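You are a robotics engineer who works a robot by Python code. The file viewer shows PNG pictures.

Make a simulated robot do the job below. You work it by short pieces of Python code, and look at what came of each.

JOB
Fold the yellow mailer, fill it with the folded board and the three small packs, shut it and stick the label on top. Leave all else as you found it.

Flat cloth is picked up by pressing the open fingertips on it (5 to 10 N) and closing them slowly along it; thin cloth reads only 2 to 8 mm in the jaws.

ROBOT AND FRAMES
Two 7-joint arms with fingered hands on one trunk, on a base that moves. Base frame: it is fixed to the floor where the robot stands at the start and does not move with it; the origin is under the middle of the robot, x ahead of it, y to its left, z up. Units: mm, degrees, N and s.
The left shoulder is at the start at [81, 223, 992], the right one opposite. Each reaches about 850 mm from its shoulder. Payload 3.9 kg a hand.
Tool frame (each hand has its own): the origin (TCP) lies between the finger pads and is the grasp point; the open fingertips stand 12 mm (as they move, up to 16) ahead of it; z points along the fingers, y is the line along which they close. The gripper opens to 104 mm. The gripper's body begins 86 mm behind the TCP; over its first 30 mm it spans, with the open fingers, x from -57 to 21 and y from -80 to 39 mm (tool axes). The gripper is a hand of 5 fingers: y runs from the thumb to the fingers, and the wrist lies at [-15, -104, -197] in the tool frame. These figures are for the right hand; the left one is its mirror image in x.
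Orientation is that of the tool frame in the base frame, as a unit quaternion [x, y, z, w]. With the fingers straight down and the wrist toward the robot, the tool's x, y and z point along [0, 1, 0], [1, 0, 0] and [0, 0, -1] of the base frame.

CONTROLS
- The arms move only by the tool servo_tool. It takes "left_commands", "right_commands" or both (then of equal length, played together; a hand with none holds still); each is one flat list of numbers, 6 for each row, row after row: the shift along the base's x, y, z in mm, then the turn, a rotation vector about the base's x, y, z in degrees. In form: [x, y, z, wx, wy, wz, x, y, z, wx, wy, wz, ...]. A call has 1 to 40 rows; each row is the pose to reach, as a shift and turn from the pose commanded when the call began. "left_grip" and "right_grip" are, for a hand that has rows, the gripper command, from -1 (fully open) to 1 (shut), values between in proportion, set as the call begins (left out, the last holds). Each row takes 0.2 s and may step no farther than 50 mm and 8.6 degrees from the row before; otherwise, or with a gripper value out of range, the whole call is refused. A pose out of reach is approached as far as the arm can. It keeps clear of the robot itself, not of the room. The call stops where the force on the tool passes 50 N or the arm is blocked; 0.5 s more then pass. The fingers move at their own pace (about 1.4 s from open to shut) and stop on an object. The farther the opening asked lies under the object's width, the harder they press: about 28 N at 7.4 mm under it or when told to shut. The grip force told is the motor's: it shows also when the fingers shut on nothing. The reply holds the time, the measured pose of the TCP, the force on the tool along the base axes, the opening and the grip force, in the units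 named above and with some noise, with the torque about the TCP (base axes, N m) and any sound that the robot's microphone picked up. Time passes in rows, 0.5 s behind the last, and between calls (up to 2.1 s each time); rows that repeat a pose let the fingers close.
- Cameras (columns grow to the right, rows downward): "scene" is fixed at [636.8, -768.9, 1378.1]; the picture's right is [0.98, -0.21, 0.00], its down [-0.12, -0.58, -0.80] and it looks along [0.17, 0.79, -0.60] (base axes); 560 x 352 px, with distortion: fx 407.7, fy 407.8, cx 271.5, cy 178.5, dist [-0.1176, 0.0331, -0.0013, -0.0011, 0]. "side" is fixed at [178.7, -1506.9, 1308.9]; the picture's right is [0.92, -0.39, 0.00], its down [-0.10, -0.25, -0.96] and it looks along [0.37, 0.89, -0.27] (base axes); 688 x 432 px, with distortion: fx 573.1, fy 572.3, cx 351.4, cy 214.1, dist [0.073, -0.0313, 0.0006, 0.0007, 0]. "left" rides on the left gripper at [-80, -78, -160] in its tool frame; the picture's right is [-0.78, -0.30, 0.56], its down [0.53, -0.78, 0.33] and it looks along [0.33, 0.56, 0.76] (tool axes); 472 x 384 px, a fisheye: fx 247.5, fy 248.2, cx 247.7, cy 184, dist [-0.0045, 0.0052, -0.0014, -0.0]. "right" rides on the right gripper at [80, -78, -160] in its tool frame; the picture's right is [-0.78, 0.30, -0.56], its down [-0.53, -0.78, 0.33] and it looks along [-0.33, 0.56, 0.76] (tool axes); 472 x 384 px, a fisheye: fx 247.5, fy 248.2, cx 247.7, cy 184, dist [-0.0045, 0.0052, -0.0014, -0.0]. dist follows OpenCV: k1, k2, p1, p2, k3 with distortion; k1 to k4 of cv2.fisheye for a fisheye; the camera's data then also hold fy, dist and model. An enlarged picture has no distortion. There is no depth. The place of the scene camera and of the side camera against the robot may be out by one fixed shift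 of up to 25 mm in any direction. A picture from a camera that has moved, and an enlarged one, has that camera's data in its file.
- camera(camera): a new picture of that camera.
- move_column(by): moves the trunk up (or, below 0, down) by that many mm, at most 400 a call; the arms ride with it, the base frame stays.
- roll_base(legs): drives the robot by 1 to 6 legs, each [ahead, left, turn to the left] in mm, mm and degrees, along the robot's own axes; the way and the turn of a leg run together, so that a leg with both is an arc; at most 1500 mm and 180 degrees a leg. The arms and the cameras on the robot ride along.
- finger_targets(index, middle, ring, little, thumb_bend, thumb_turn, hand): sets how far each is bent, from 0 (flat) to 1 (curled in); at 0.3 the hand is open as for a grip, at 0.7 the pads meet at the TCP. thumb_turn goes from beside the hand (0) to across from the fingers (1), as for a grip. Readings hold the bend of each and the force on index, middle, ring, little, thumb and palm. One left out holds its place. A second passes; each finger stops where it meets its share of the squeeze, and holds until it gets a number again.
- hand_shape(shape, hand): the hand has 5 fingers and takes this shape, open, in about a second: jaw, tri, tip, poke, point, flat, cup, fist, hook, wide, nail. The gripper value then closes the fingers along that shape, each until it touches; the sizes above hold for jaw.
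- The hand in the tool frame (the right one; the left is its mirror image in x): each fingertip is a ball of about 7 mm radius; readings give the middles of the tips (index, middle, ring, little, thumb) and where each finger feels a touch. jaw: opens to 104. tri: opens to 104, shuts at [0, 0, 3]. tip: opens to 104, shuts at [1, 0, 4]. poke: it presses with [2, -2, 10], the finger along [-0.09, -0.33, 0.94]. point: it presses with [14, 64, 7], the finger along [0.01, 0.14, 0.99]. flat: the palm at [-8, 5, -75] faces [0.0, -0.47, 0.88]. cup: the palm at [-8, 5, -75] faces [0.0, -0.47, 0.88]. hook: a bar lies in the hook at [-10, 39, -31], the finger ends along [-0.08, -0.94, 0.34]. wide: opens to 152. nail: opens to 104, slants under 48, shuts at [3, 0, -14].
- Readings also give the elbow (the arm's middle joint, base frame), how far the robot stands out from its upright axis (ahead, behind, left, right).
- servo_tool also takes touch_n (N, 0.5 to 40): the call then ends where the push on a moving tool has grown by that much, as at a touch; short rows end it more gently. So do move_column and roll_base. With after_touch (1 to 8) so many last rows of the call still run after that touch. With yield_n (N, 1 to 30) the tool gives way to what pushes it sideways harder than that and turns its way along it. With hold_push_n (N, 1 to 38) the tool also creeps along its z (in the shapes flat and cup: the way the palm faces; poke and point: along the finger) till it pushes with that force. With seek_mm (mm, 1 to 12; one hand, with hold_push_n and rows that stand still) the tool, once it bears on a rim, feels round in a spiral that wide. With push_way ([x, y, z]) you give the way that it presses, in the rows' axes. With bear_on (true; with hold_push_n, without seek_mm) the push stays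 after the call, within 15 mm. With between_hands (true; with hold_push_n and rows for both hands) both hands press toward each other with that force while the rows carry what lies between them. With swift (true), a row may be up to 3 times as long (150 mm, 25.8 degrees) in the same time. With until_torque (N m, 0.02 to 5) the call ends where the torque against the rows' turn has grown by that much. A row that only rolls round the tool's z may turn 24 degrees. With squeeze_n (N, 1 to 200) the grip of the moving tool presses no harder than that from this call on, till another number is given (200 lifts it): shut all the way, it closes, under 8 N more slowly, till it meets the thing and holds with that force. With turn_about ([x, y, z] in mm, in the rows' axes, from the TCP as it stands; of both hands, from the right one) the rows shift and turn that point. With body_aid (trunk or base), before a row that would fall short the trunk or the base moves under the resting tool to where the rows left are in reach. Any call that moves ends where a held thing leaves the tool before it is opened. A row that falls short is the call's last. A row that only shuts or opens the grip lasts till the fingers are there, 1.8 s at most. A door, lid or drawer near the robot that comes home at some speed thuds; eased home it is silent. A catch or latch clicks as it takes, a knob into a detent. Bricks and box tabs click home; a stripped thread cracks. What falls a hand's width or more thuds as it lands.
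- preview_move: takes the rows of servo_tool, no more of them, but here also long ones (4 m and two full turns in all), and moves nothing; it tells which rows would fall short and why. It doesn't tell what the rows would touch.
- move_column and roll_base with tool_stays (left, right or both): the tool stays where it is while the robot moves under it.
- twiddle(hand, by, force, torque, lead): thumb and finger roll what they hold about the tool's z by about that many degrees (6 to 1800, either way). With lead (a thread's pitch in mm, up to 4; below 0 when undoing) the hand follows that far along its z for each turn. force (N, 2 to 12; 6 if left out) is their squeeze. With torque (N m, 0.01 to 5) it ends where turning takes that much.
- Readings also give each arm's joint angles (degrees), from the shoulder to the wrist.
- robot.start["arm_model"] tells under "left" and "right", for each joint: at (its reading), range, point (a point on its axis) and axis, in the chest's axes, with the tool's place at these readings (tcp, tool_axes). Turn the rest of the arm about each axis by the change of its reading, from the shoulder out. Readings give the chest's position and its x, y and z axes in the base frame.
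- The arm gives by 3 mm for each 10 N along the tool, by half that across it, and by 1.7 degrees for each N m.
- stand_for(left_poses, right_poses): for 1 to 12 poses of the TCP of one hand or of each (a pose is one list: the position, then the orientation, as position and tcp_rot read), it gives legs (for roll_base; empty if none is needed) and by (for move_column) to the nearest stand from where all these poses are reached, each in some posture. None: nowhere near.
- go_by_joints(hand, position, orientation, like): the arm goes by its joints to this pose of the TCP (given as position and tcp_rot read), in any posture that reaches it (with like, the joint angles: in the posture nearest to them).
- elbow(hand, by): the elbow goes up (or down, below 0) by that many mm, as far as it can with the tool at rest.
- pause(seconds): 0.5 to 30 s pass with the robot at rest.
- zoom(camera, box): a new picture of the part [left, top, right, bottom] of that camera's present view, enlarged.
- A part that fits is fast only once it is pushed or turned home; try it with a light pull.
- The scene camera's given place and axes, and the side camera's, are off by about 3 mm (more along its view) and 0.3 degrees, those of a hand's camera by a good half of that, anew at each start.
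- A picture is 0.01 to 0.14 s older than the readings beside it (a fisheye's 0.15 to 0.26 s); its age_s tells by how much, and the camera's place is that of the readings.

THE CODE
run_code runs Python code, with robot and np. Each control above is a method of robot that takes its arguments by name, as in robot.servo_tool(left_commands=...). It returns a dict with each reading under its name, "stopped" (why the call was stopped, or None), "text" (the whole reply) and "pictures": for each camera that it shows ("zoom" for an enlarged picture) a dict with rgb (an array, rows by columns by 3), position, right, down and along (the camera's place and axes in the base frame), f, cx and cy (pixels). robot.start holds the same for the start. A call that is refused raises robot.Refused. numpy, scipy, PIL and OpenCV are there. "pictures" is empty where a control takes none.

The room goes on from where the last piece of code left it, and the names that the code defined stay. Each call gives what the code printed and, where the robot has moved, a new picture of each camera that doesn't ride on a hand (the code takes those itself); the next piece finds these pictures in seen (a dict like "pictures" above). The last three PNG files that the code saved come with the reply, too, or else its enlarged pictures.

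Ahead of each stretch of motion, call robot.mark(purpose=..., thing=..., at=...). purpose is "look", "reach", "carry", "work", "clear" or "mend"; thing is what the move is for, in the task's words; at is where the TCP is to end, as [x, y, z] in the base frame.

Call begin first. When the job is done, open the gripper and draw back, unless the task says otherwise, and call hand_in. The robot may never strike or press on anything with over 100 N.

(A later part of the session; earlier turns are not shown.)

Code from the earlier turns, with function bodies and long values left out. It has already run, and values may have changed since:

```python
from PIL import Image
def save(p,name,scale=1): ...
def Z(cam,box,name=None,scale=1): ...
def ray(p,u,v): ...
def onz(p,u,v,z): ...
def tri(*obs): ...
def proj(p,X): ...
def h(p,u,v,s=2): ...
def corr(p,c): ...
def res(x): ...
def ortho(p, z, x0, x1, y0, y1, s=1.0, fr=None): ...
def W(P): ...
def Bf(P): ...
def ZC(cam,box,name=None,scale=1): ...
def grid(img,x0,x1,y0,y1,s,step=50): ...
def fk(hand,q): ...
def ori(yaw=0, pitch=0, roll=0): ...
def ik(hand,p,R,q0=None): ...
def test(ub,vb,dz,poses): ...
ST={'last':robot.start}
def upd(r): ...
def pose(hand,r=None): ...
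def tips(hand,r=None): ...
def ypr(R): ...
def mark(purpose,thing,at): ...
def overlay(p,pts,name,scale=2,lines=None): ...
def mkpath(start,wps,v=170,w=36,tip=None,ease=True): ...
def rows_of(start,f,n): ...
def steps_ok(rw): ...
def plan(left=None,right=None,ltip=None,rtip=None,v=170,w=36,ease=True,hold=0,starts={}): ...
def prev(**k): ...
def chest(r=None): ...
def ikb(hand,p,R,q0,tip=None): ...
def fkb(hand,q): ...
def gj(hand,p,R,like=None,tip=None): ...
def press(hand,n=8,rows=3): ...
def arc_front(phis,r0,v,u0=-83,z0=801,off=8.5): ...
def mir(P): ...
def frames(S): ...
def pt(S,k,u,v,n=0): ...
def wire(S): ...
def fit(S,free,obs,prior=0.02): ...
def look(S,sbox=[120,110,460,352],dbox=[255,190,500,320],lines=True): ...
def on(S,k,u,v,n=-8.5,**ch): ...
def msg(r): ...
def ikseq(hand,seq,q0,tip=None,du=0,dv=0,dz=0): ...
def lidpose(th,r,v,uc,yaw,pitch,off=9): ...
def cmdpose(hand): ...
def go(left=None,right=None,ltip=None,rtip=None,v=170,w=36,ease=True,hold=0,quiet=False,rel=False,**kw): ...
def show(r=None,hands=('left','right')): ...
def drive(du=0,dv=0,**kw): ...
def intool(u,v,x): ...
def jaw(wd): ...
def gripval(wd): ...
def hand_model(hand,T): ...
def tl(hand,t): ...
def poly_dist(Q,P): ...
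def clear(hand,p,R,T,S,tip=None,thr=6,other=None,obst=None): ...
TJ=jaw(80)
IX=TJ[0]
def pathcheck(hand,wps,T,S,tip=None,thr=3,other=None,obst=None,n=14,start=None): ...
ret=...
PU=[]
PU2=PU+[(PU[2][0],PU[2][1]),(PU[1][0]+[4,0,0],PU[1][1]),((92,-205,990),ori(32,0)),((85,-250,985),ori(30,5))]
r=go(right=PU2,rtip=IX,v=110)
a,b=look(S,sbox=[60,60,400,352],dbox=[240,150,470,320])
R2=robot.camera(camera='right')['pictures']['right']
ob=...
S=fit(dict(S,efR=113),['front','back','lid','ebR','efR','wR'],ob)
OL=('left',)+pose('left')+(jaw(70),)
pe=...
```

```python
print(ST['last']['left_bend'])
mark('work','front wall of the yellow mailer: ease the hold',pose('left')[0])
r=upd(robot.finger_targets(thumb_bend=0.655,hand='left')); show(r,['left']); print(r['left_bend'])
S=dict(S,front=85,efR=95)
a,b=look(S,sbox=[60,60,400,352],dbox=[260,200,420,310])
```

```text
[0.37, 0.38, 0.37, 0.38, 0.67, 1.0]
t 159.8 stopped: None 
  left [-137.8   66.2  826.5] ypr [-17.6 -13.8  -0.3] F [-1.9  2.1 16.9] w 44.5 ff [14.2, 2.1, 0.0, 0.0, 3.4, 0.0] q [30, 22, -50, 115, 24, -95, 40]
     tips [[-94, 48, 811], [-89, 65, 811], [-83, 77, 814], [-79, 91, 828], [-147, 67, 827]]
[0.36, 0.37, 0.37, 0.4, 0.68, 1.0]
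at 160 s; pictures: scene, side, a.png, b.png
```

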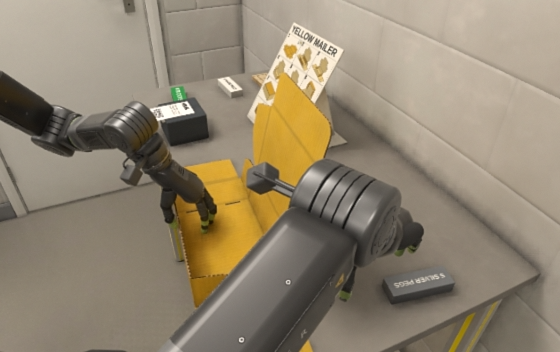

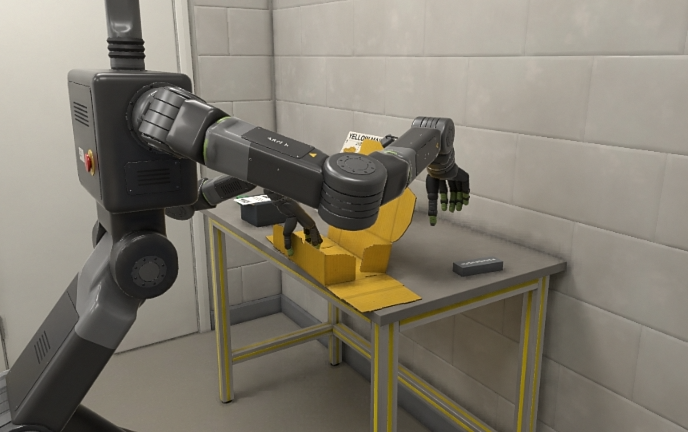

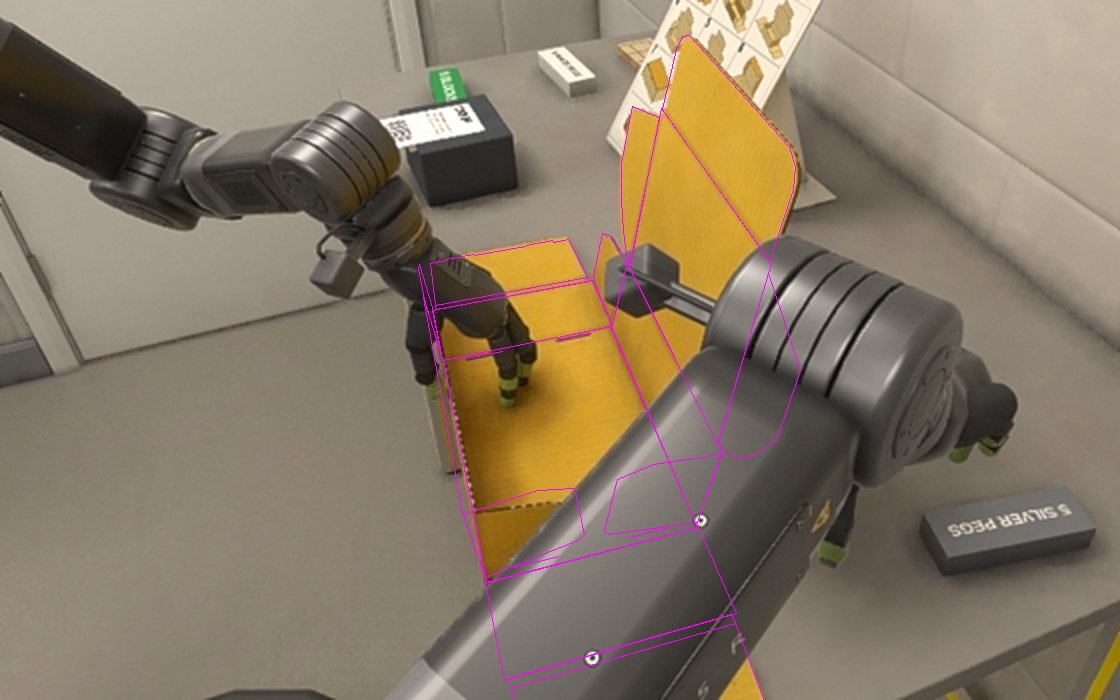

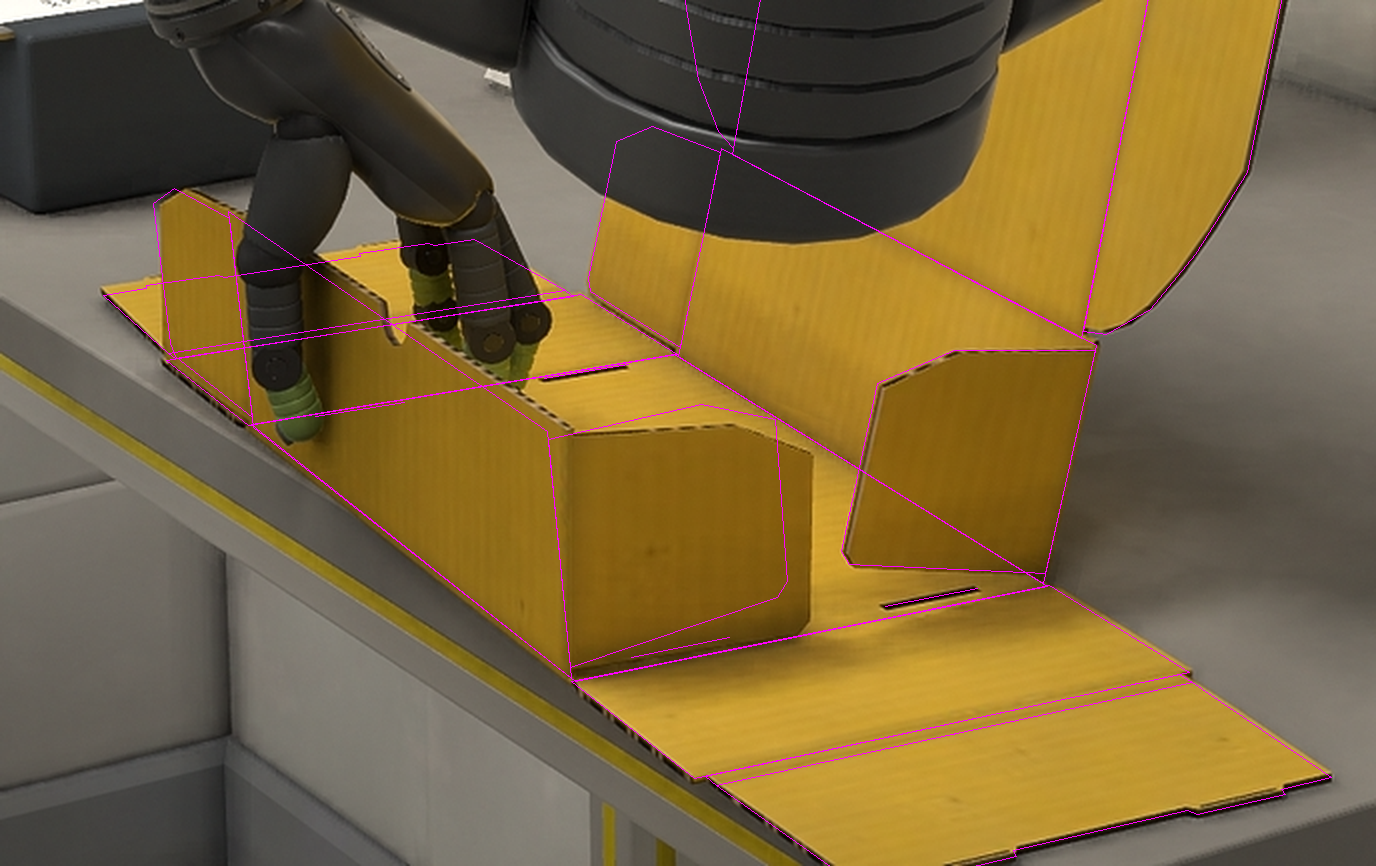

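```python
S=dict(S,front=91,efR=86)
TJ=jaw(52); IX=TJ[0]; OL=('left',)+pose('left')+(jaw(70),)
SW=[]
for ph_,r_,ur,yw,pc,off in((0,128,-68,15,48,-30),(8,128,-66,18,50,-14),(24,130,-58,32,55,-10),(44,132,-35,58,55,-10),(66,135,-22,78,44,-10),(88,138,-20,84,30,-10)):
    s=dict(S,outR=ph_,efR=86 if ph_<60 else 90); p_=pt(s,'inR',ur,-128-r_,off); SW.append((p_,ori(yw,pc))); print(ph_,p_,clear('right',p_,ori(yw,pc),TJ,s,IX,other=OL))
RO=[]
for th,r_,pc in((20,58,24),(45,58,20),(70,58,20),(90,58,20),(110,56,14),(130,52,4)):
    s=dict(S,outR=90,rollR=th,efR=90,ebR=90,back=90); p_=pt(s,'inR',-20,-214-r_,-9.5); RO.append((p_,ori(84.6,pc))); print(th,p_,clear('right',p_,ori(84.6,pc),TJ,s,IX,other=OL), 'thumb',((p_+ori(84.6,pc)@(TJ[4]-IX))-pt(s,'outR',-20,-128)).round())
app=[((-60,-275,930),ori(25,22)),((-185,-265,835),ori(18,42)),((-180,-252,778),ori(15,48))]
pathcheck('right',app+SW[:1],TJ,S,IX,n=24)
prev(right=app+SW+RO,rtip=IX)
```

```text
0 [-154.5 -252.   771. ] inR/middle2 -8, table/ring2 -1
8 [-152.6 -252.9  805. ] inR/index2 -7, table/middle2 0
24 [-144.  -247.8  844.7] inR/middle2 -9
44 [-119.2 -229.1  885.5] inR/middle2 -7
66 [-102.7 -192.6  920.3] inR/middle2 -2
88 [ -96.1 -143.8  938.6] inR/middle2 -0
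20 [ -93.5 -117.   944.6] inR/middle2 0 thumb [  1. -50. 117.]
45 [-91.2 -92.2 934.2] inR/middle2 0 thumb [  3. -27. 111.]
70 [-89.5 -74.  914.5] outR/thumb2 5, spR/thumb2 4, inR/middle2 -0 thumb [ 5. -9. 92.]
90 [-88.7 -66.4 894.4] efR/thumb2 -3, outR/thumb2 -9, spR/thumb2 -5, inR/middle2 0 thumb [ 6. -1. 71.]
110 [-88.9 -67.7 873.8] efR/thumb2 -3, outR/thumb2 -6, spR/thumb2 1, inR/middle2 0 thumb [ 6. -4. 58.]
130 [-89.7 -77.  856.8] outR/thumb2 5, inR/middle2 0 thumb [  5. -15.  52.]
right path: ['21/24: inR/ring2 2', '23/24: inR/ring2 2', '24/24: inR/middle2 -8, table/ring2 -1']
31 rows: every row is in reach
right fingertips at the last pose, as now bent (base frame): [[669.0, -274.0, 858.0], [686.0, -273.0, 858.0], [702.0, -270.0, 862.0], [718.0, -270.0, 877.0], [684.0, -368.0, 852.0]]
at 160 s; pictures: scene, side
```

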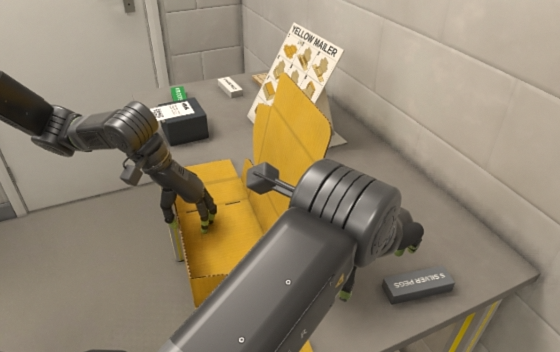

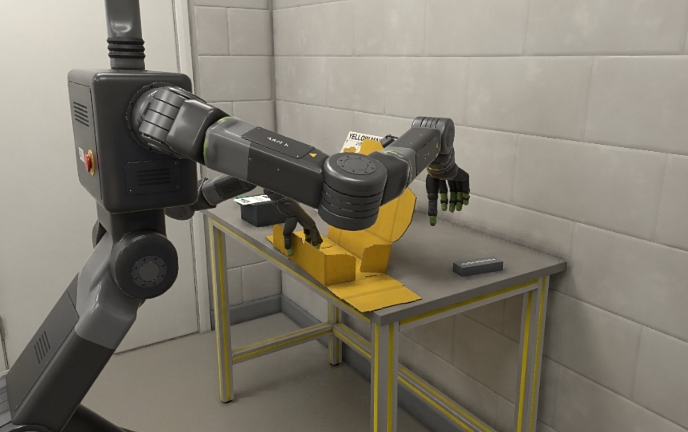

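```python
TJ=jaw(68); IX=TJ[0]
SW=[]
for ph_,r_,ur,yw,pc,off in((0,124,-71,6,50,-27),(9,125,-69,10,52,-13),(25,130,-62,24,54,-10),(45,132,-42,52,54,-10),(67,135,-24,76,44,-10),(89,138,-20,84,30,-10)):
    s=dict(S,outR=ph_,efR=86 if ph_<60 else 90); p_=pt(s,'inR',ur,-128-r_,off); SW.append((p_,ori(yw,pc))); print(ph_,p_,clear('right',p_,ori(yw,pc),TJ,s,IX,other=OL))
app=[((-60,-275,930),ori(22,22)),((-186,-262,835),ori(10,42)),((-186,-250,779),ori(6,50))]
pathcheck('right',app+SW[:1],TJ,S,IX,n=24)
pathcheck('right',SW[1:],TJ,None,IX,n=24,start=(SW[0][0]-SW[0][1]@IX,SW[0][1]))
mark('reach','right side wall of the yellow mailer',SW[0][0]-SW[0][1]@IX)
r=go(right=app+[(SW[0][0]+[-3,0,-4],SW[0][1])],rtip=IX,v=170,right_grip=gripval(68)); msg(r)
pz=ZC('side',[320,250,440,325],'c.png',1.5)
```

```text
0 [-157.1 -247.7  774. ] inR/middle2 -4
9 [-155.2 -249.4  807.7] inR/ring2 -7, table/middle2 6
25 [-148.  -246.6  846.9] inR/index2 -9
45 [-126.  -226.9  887.3] inR/index1 -4
67 [-104.5 -190.4  921.4] inR/index2 1
89 [ -95.8 -141.4  938.8] inR/middle2 1
right path: ['24/24: inR/middle2 -4']
right path: clear
t 163.7 stopped: None 
  right [-188.3 -259.   739.5] ypr [ 6. 50. -0.] F [-0.9  0.2  0.1] w 68.2 ff [0.0, 0.9, 0.0, 0.0, 0.0, 0.0] q [-18, 50, -46, 99, -102, -53, 139]
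     tips [[-160, -251, 769], [-157, -267, 769], [-159, -284, 771], [-166, -298, 779], [-213, -260, 705]]
['left_touch: [[-8.0, 55.9, 9.9], -, -, -, [-0.7, -3.4, -1.9]]', 'right_touch: [-, [-11.7, 62.4, -24.4], -, -, -]']
at 164 s; pictures: scene, side, c.png
```

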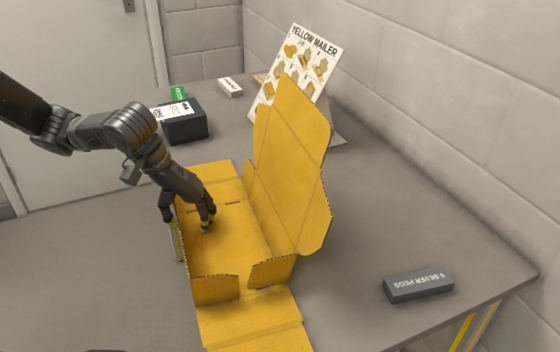

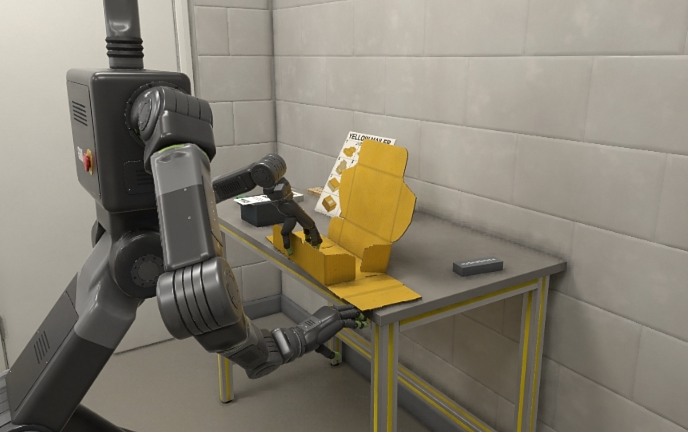

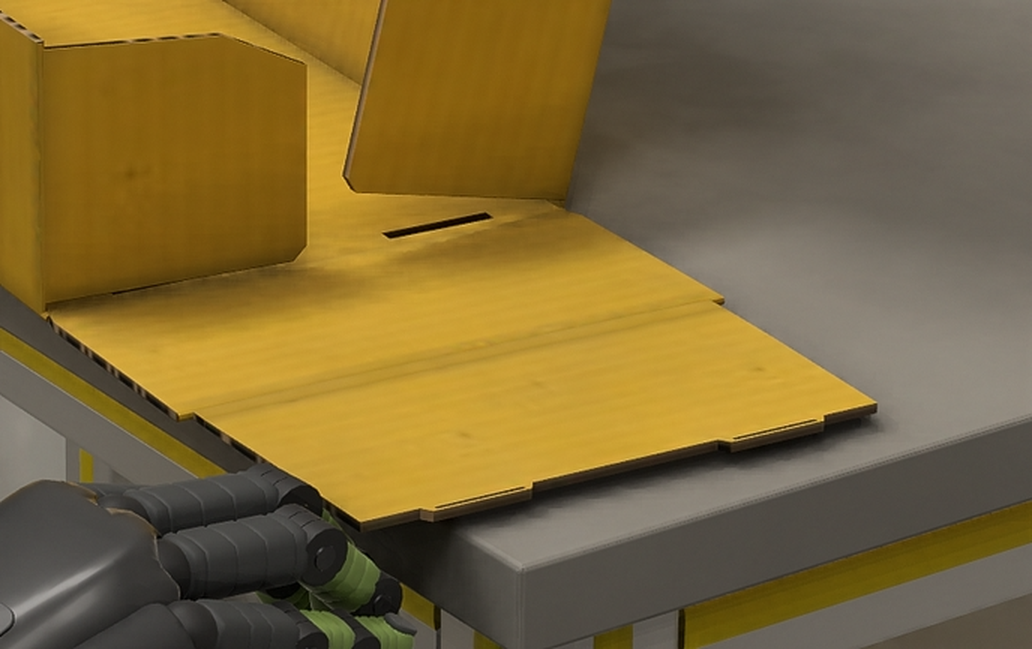

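```python
mark('work','right side wall of the yellow mailer: fold it up',SW[-1][0]-SW[-1][1]@IX)
press('left',18,2)
SW2=[(SW[1][0]+[-1,0,-3],SW[1][1])]+SW[2:]
r=go(right=SW2,rtip=IX,v=100,w=34,hold=1); msg(r); show(r,['left'])
S=dict(S,outR=89,efR=90,ebR=90)
a,b=look(S,sbox=[60,60,400,352],dbox=[250,180,430,310])
R2=robot.camera(camera='right')['pictures']['right']; L2=robot.camera(camera='left')['pictures']['left']
Image.fromarray(np.hstack([np.array(overlay(L2,None,None,2,wire(S))),np.array(overlay(R2,None,None,2,wire(S)))])).save('c.png')
```

```text
t 164.3 stopped: None 
  left [-138.2   66.1  826.1] ypr [-17.8 -13.5  -0.3] F [-2.7  2.  17.4] w 45.2 ff [18.1, 0.3, 0.0, 0.0, 2.7, 0.1] q [29, 22, -50, 114, 23, -94, 39]
     tips [[-93, 47, 810], [-90, 63, 812], [-84, 78, 815], [-77, 91, 828], [-147, 66, 830]]
NOT MOVED: right hand would fall short: row 9, 10, 11, 12, 13, 14, 15, 16, 17, 18 (row 9: joint 3, 7 at its end (1 is at the shoulder); short by 11.0 mm and 6.0 degrees; another posture of the arm reaches the last pose; with body_aid the robot looks for a place from which the rows are in reach)
right fingertips at the last pose, as now bent (base frame): [[675.0, -353.0, 938.0], [692.0, -351.0, 938.0], [708.0, -351.0, 942.0], [724.0, -356.0, 952.0], [687.0, -424.0, 897.0]]
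Traceback (most recent call last):
  File "code70", line 5, in <module>
    r=go(right=SW2,rtip=IX,v=100,w=34,hold=1); msg(r); show(r,['left'])
  File "code31", line 13, in go
    print('NOT MOVED:',t); raise RuntimeError('out of reach')
                           ^^^^^^^^^^^^^^^^^^^^^^^^^^^^^^^^^^
RuntimeError: out of reach
at 164 s; pictures: scene, side
```

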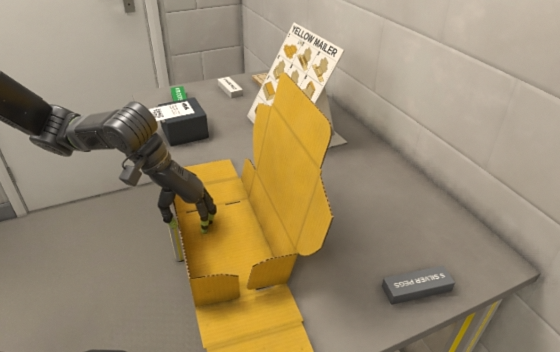

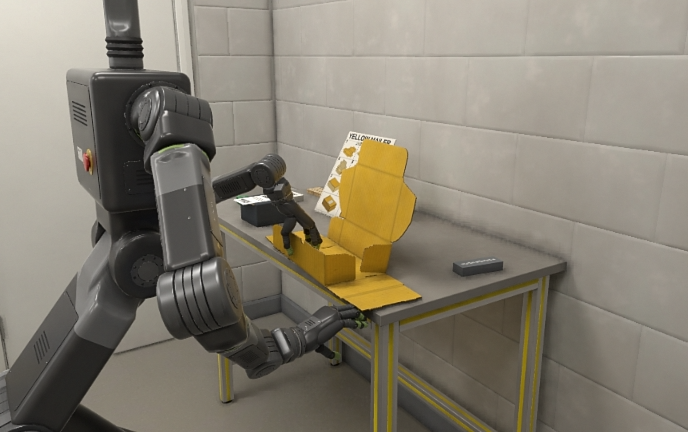

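```python
def mk(spec):
    out=[]
    for ph_,r_,ur,yw,pc,off in spec:
        s=dict(S,outR=ph_,efR=86 if ph_<60 else 90); p_=pt(s,'inR',ur,-128-r_,off); out.append((p_,ori(yw,pc))); print('  ',ph_,p_,clear('right',p_,ori(yw,pc),TJ,s,IX,other=OL))
    return out
for spec in ([(9,125,-70,7,48,-16),(26,130,-66,10,40,-14),(46,132,-62,18,32,-12),(66,135,-52,42,28,-10),(80,137,-35,68,28,-10),(89,138,-20,84,28,-10)],
             [(9,125,-70,7,48,-16),(26,130,-66,14,42,-14),(46,132,-56,32,36,-12),(66,135,-38,62,34,-10),(89,138,-20,84,28,-10)]):
    w_=mk(spec); r=prev(right=w_,rtip=IX,v=100,w=34)
    if 'every row' in r['text']: SW2=w_
```

```text
9 [-156.3 -249.7  804.8] inR/middle2 -9
   26 [-152.  -247.2  845.4] inR/index2 -8
   46 [-145.9 -225.   887.6] inR/index2 -10
   66 [-132.5 -189.8  920.3] inR/index2 -7
   80 [-112.8 -161.1  934.2] inR/index2 1
   89 [ -95.8 -141.4  938.8] inR/middle2 1
19 rows: every row is in reach
right fingertips at the last pose, as now bent (base frame): [[675.0, -351.0, 939.0], [692.0, -349.0, 939.0], [708.0, -349.0, 943.0], [723.0, -353.0, 954.0], [687.0, -424.0, 901.0]]
   9 [-156.3 -249.7  804.8] inR/middle2 -9
   26 [-152.  -247.2  845.4] inR/index2 -9
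   46 [-139.9 -225.5  887.6] inR/index2 -8
   66 [-118.6 -191.1  920.3] inR/index2 -2
   89 [ -95.8 -141.4  938.8] inR/middle2 1
17 rows: every row is in reach
right fingertips at the last pose, as now bent (base frame): [[675.0, -351.0, 939.0], [692.0, -349.0, 939.0], [708.0, -349.0, 943.0], [723.0, -353.0, 954.0], [687.0, -424.0, 901.0]]
at 164 s; pictures: scene, side
```

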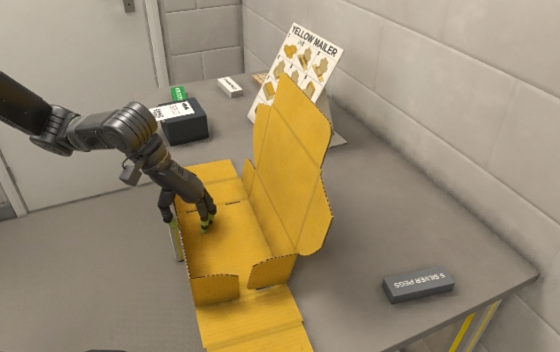

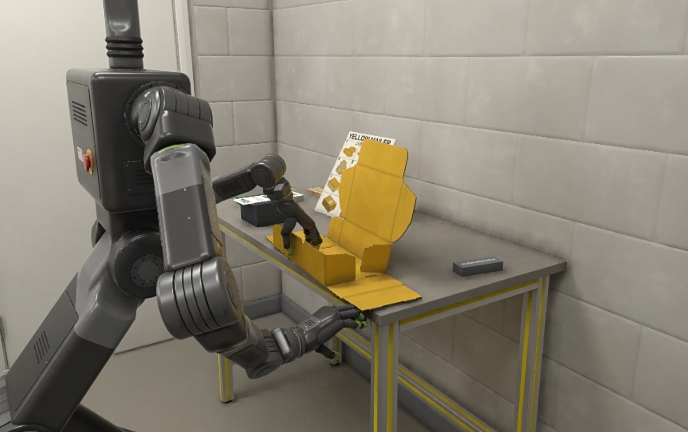

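```python
pathcheck('right',SW2,TJ,None,IX,n=24)
r=go(right=SW2,rtip=IX,v=100,w=34,hold=1); msg(r); show(r,['left'])
S=dict(S,outR=89,efR=90,ebR=90)
def handpics(S,name='c.png'):
    R2=robot.camera(camera='right')['pictures']['right']; L2=robot.camera(camera='left')['pictures']['left']
    w_=wire(S) if S else None
    Image.fromarray(np.hstack([np.array(overlay(L2,None,None,2,w_)),np.array(overlay(R2,None,None,2,w_))])).save(name); return L2,R2
a,b=look(S,sbox=[60,60,400,352],dbox=[250,180,430,310]); L2,R2=handpics(S)
```

```text
right path: clear
NOT MOVED: right hand would fall short: row 10, 11, 12, 13, 14, 15, 16, 17, 18 (row 10: joint 7 at its end (1 is at the shoulder); short by 8.0 mm and 4.0 degrees; another posture of the arm reaches the last pose; with body_aid the robot looks for a place from which the rows are in reach)
right fingertips at the last pose, as now bent (base frame): [[675.0, -353.0, 938.0], [692.0, -351.0, 938.0], [708.0, -351.0, 942.0], [724.0, -355.0, 952.0], [688.0, -426.0, 900.0]]
Traceback (most recent call last):
  File "code72", line 3, in <module>
    r=go(right=SW2,rtip=IX,v=100,w=34,hold=1); msg(r); show(r,['left'])
  File "code31", line 13, in go
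    print('NOT MOVED:',t); raise RuntimeError('out of reach')
                           ^^^^^^^^^^^^^^^^^^^^^^^^^^^^^^^^^^
RuntimeError: out of reach
at 164 s; pictures: scene, side
```

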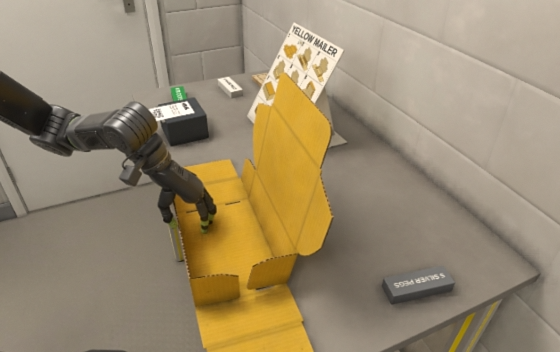

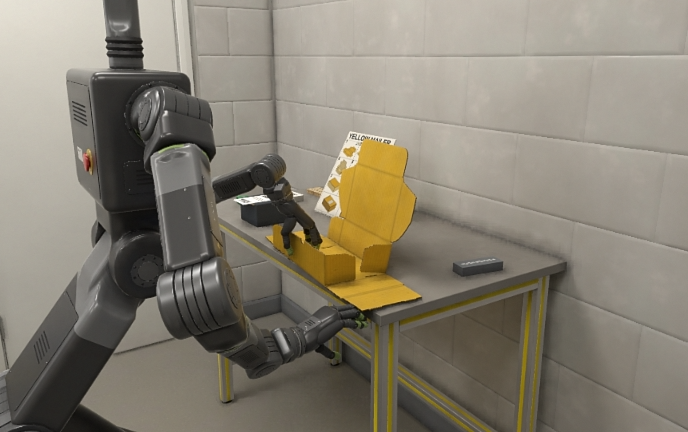

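```python
SW2=mk([(9,125,-70,7,47,-16),(26,130,-66,9,39,-14),(46,132,-62,17,30,-12),(66,135,-52,41,26,-10),(80,137,-35,67,26,-10),(89,138,-20,84,27,-10)])
pathcheck('right',SW2,TJ,None,IX,n=24)
r=go(right=SW2,rtip=IX,v=100,w=34,hold=1); msg(r); show(r,['left'])
S=dict(S,outR=89,efR=90,ebR=90)
def handpics(S,name='c.png'):
    R2=robot.camera(camera='right')['pictures']['right']; L2=robot.camera(camera='left')['pictures']['left']
    w_=wire(S) if S else None
    Image.fromarray(np.hstack([np.array(overlay(L2,None,None,2,w_)),np.array(overlay(R2,None,None,2,w_))])).save(name); return L2,R2
a,b=look(S,sbox=[60,60,400,352],dbox=[250,180,430,310]); L2,R2=handpics(S)
```

```text
9 [-156.3 -249.7  804.8] inR/middle2 -9
   26 [-152.  -247.2  845.4] inR/index2 -8
   46 [-145.9 -225.   887.6] inR/index2 -9
   66 [-132.5 -189.8  920.3] inR/index2 -8
   80 [-112.8 -161.1  934.2] inR/index2 1
   89 [ -95.8 -141.4  938.8] inR/middle2 1
right path: clear
t 169.7 stopped: None 
  right [ -93.8 -178.2  923.3] ypr [84.2 27.1 -0.3] F [ 0.2 -1.  -0.3] w 68.3 ff [0.0, 0.7, 0.1, 0.0, 0.0, 0.1] q [22, 37, -10, 96, -80, 83, 115]
     tips [[-95, -139, 939], [-79, -140, 938], [-63, -144, 942], [-49, -150, 952], [-99, -214, 901]]
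['left_touch: [[-7.7, 57.0, 10.1], [8.3, 48.7, 11.2], -, -, [-0.6, -5.1, -0.4]]', 'right_touch: [-, [-11.7, 59.0, -4.1], -, -, -]']
t 169.7 stopped: None 
  left [-137.8   65.7  825.2] ypr [-17.7 -13.4  -0.4] F [-1.5  1.4 18.3] w 47.9 ff [16.5, 2.0, 0.0, 0.0, 1.6, 0.0] q [29, 22, -50, 115, 23, -94, 40]
     tips [[-92, 47, 810], [-90, 63, 811], [-83, 77, 814], [-77, 90, 827], [-150, 66, 826]]
at 170 s; pictures: scene, side, a.png, b.png, c.png
```

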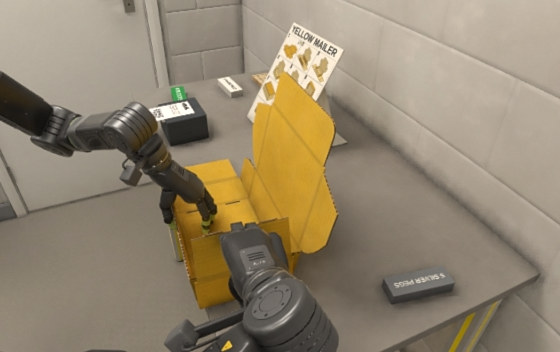

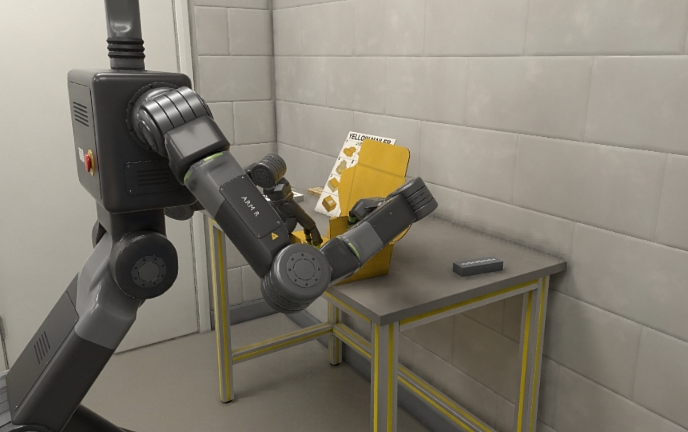

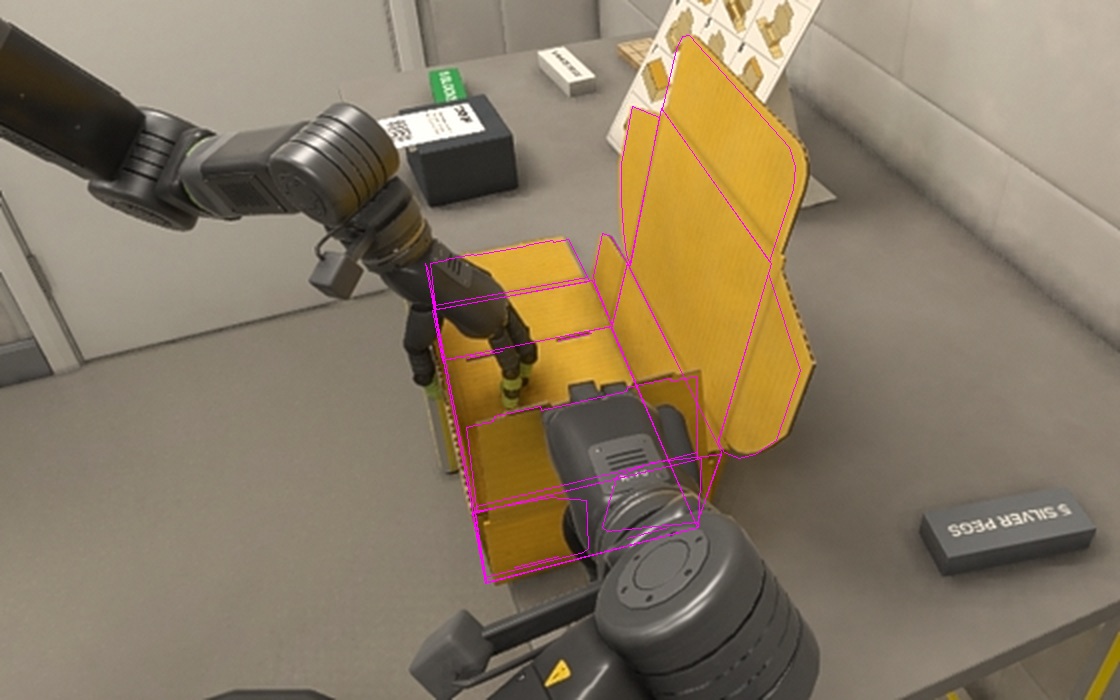

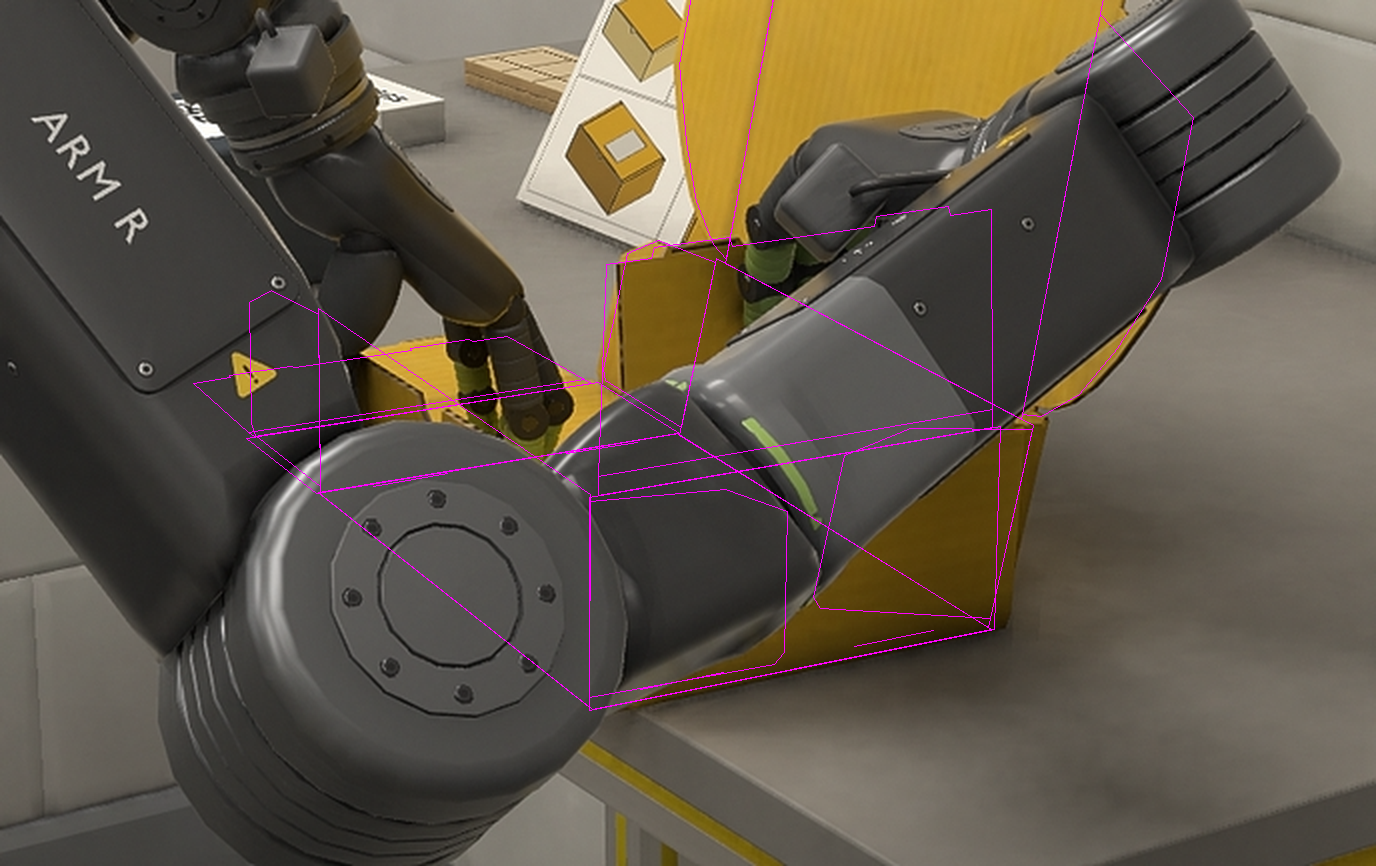

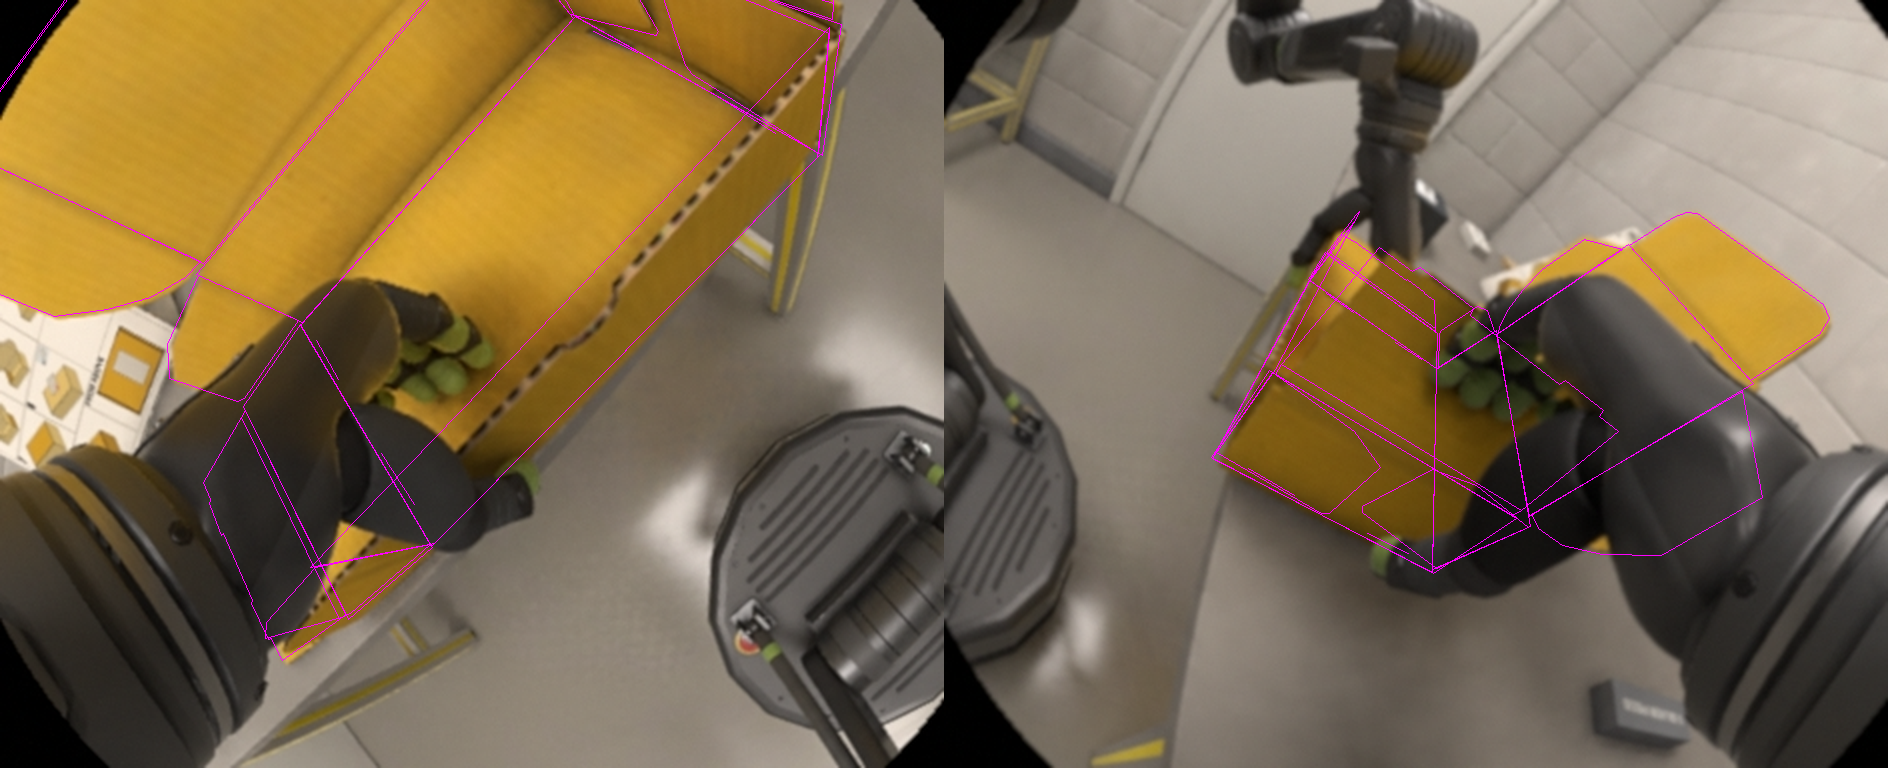

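```python
zl=Z('left',[270,0,430,100],'c.png',2.2)
ob=[(h(a,371+0,0+0) ,'base',(0,0))][:0]+[(h(a,574,336),'base',(43.5,122,1.3)),(h(a,485,355),'base',(-43.5,122,1.3)),(h(a,566,237),'inL',(76,289.5,1.3)),(h(a,490,585),'outR',(-82.5,-128,-1.5)),(h(b,1007,627),'outR',(82.5,-128,-1.5)),(h(a,470,427),'inR',(-76,-289.5)),(h(b,617,263),'inR',(-76,-289.5)),(h(a,703,370),'inR',(76,-289.5)),
(h(a,815,364),'wR',(288,-187)),(h(a,780,258),'lid',(319,-117)),(h(b,1045,418),'back',(159,-124)),(h(L2,592,332),'front',(-152,0)),(h(L2,287,657),'efL',(-142,203))]
S=fit(S,['u','v','yaw','front','back','lid','outR'],ob)
overlay(zl,None,'b.png',2.2,wire(S)); overlay(a,None,'a.png',2,wire(S))
```

```text
rms 1.18 {'u': -61.0, 'v': -3.7, 'yaw': -4.0, 'front': 83.0, 'back': 74.8, 'lid': 3.3, 'z': 0, 'tuck': -2, 'wR': 1.6, 'ebR': 90, 'efR': 90, 'outR': 89.9}
at 170 s; pictures: c.png, b.png, a.png
```

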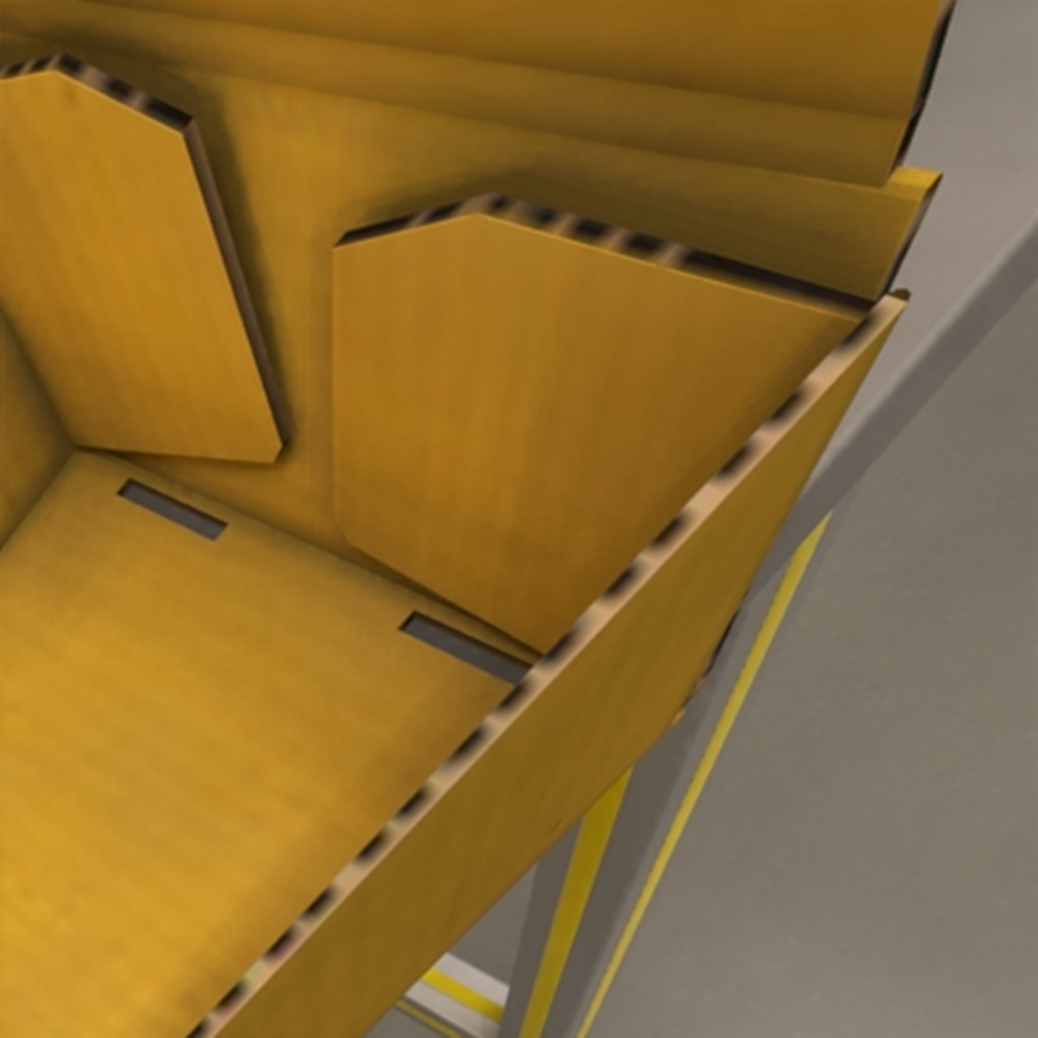

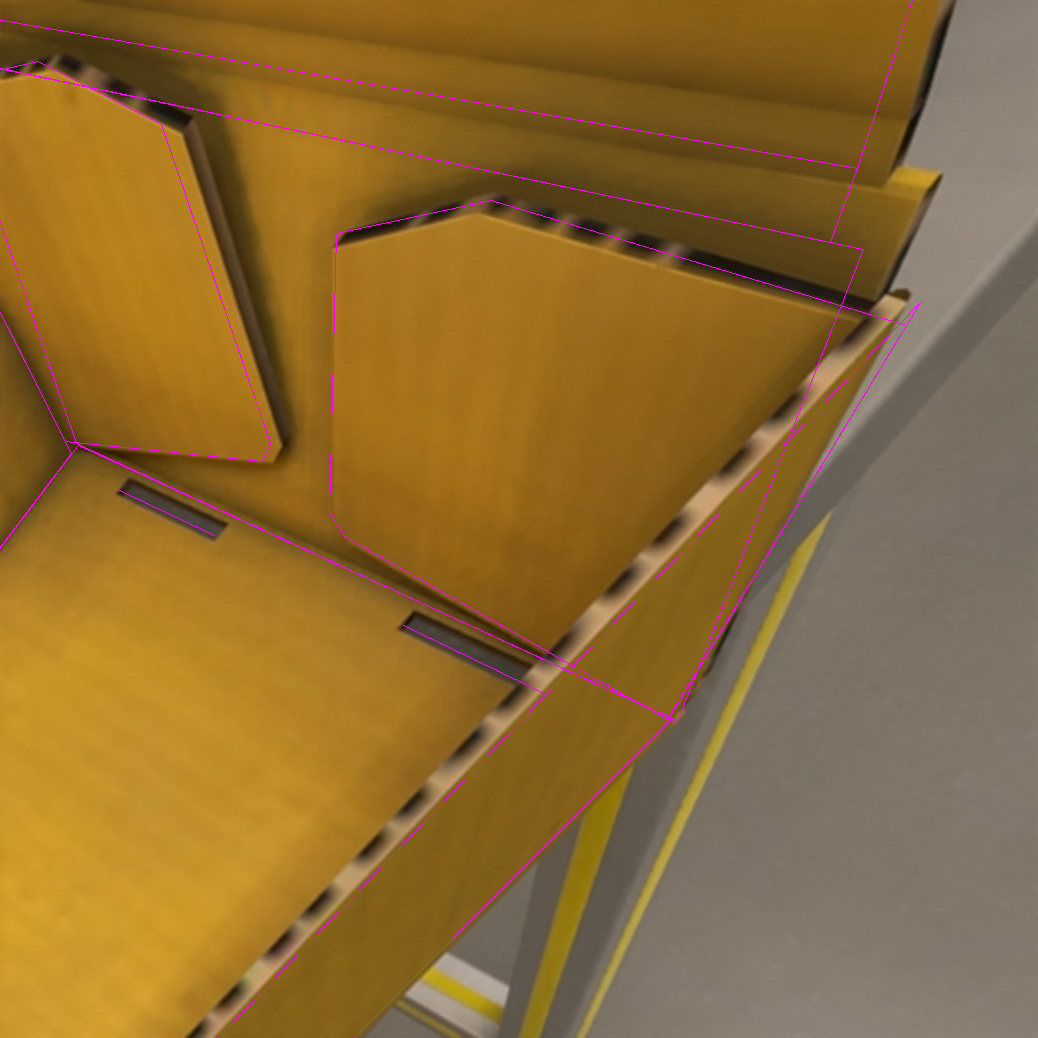

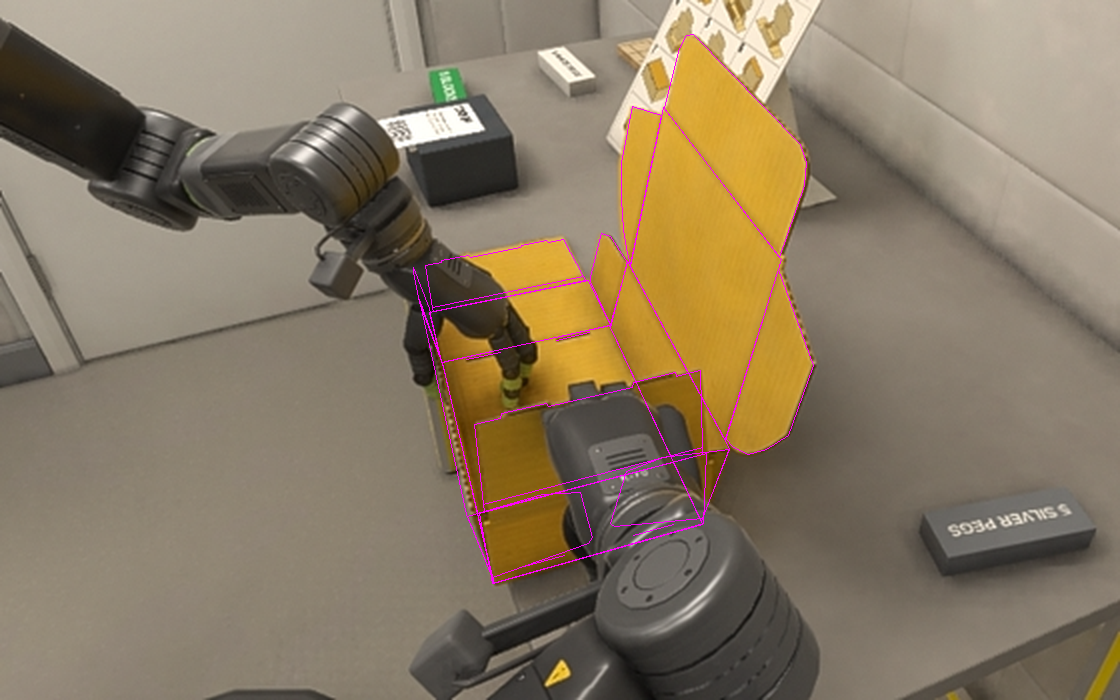

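```python
print(S)
for h in ('left','right'):
    print(h, pose(h)[0].round(1), tips(h).round(0))
a,b=look(S)
L2,R2=handpics(S)
```

```text
{'u': -61.0, 'v': -3.7, 'yaw': -4.0, 'front': 83.0, 'back': 74.8, 'lid': 3.3, 'z': 0, 'tuck': -2, 'wR': 1.6, 'ebR': 90, 'efR': 90, 'outR': 89.9}
left [-137.8   65.7  825.2] [[ -92.   47.  810.]
 [ -90.   63.  811.]
 [ -83.   77.  814.]
 [ -77.   90.  827.]
 [-150.   66.  826.]]
right [ -93.8 -178.2  923.3] [[ -95. -139.  939.]
 [ -79. -140.  938.]
 [ -63. -144.  942.]
 [ -49. -150.  952.]
 [ -99. -214.  901.]]
at 170 s; pictures: a.png, b.png, c.png
```

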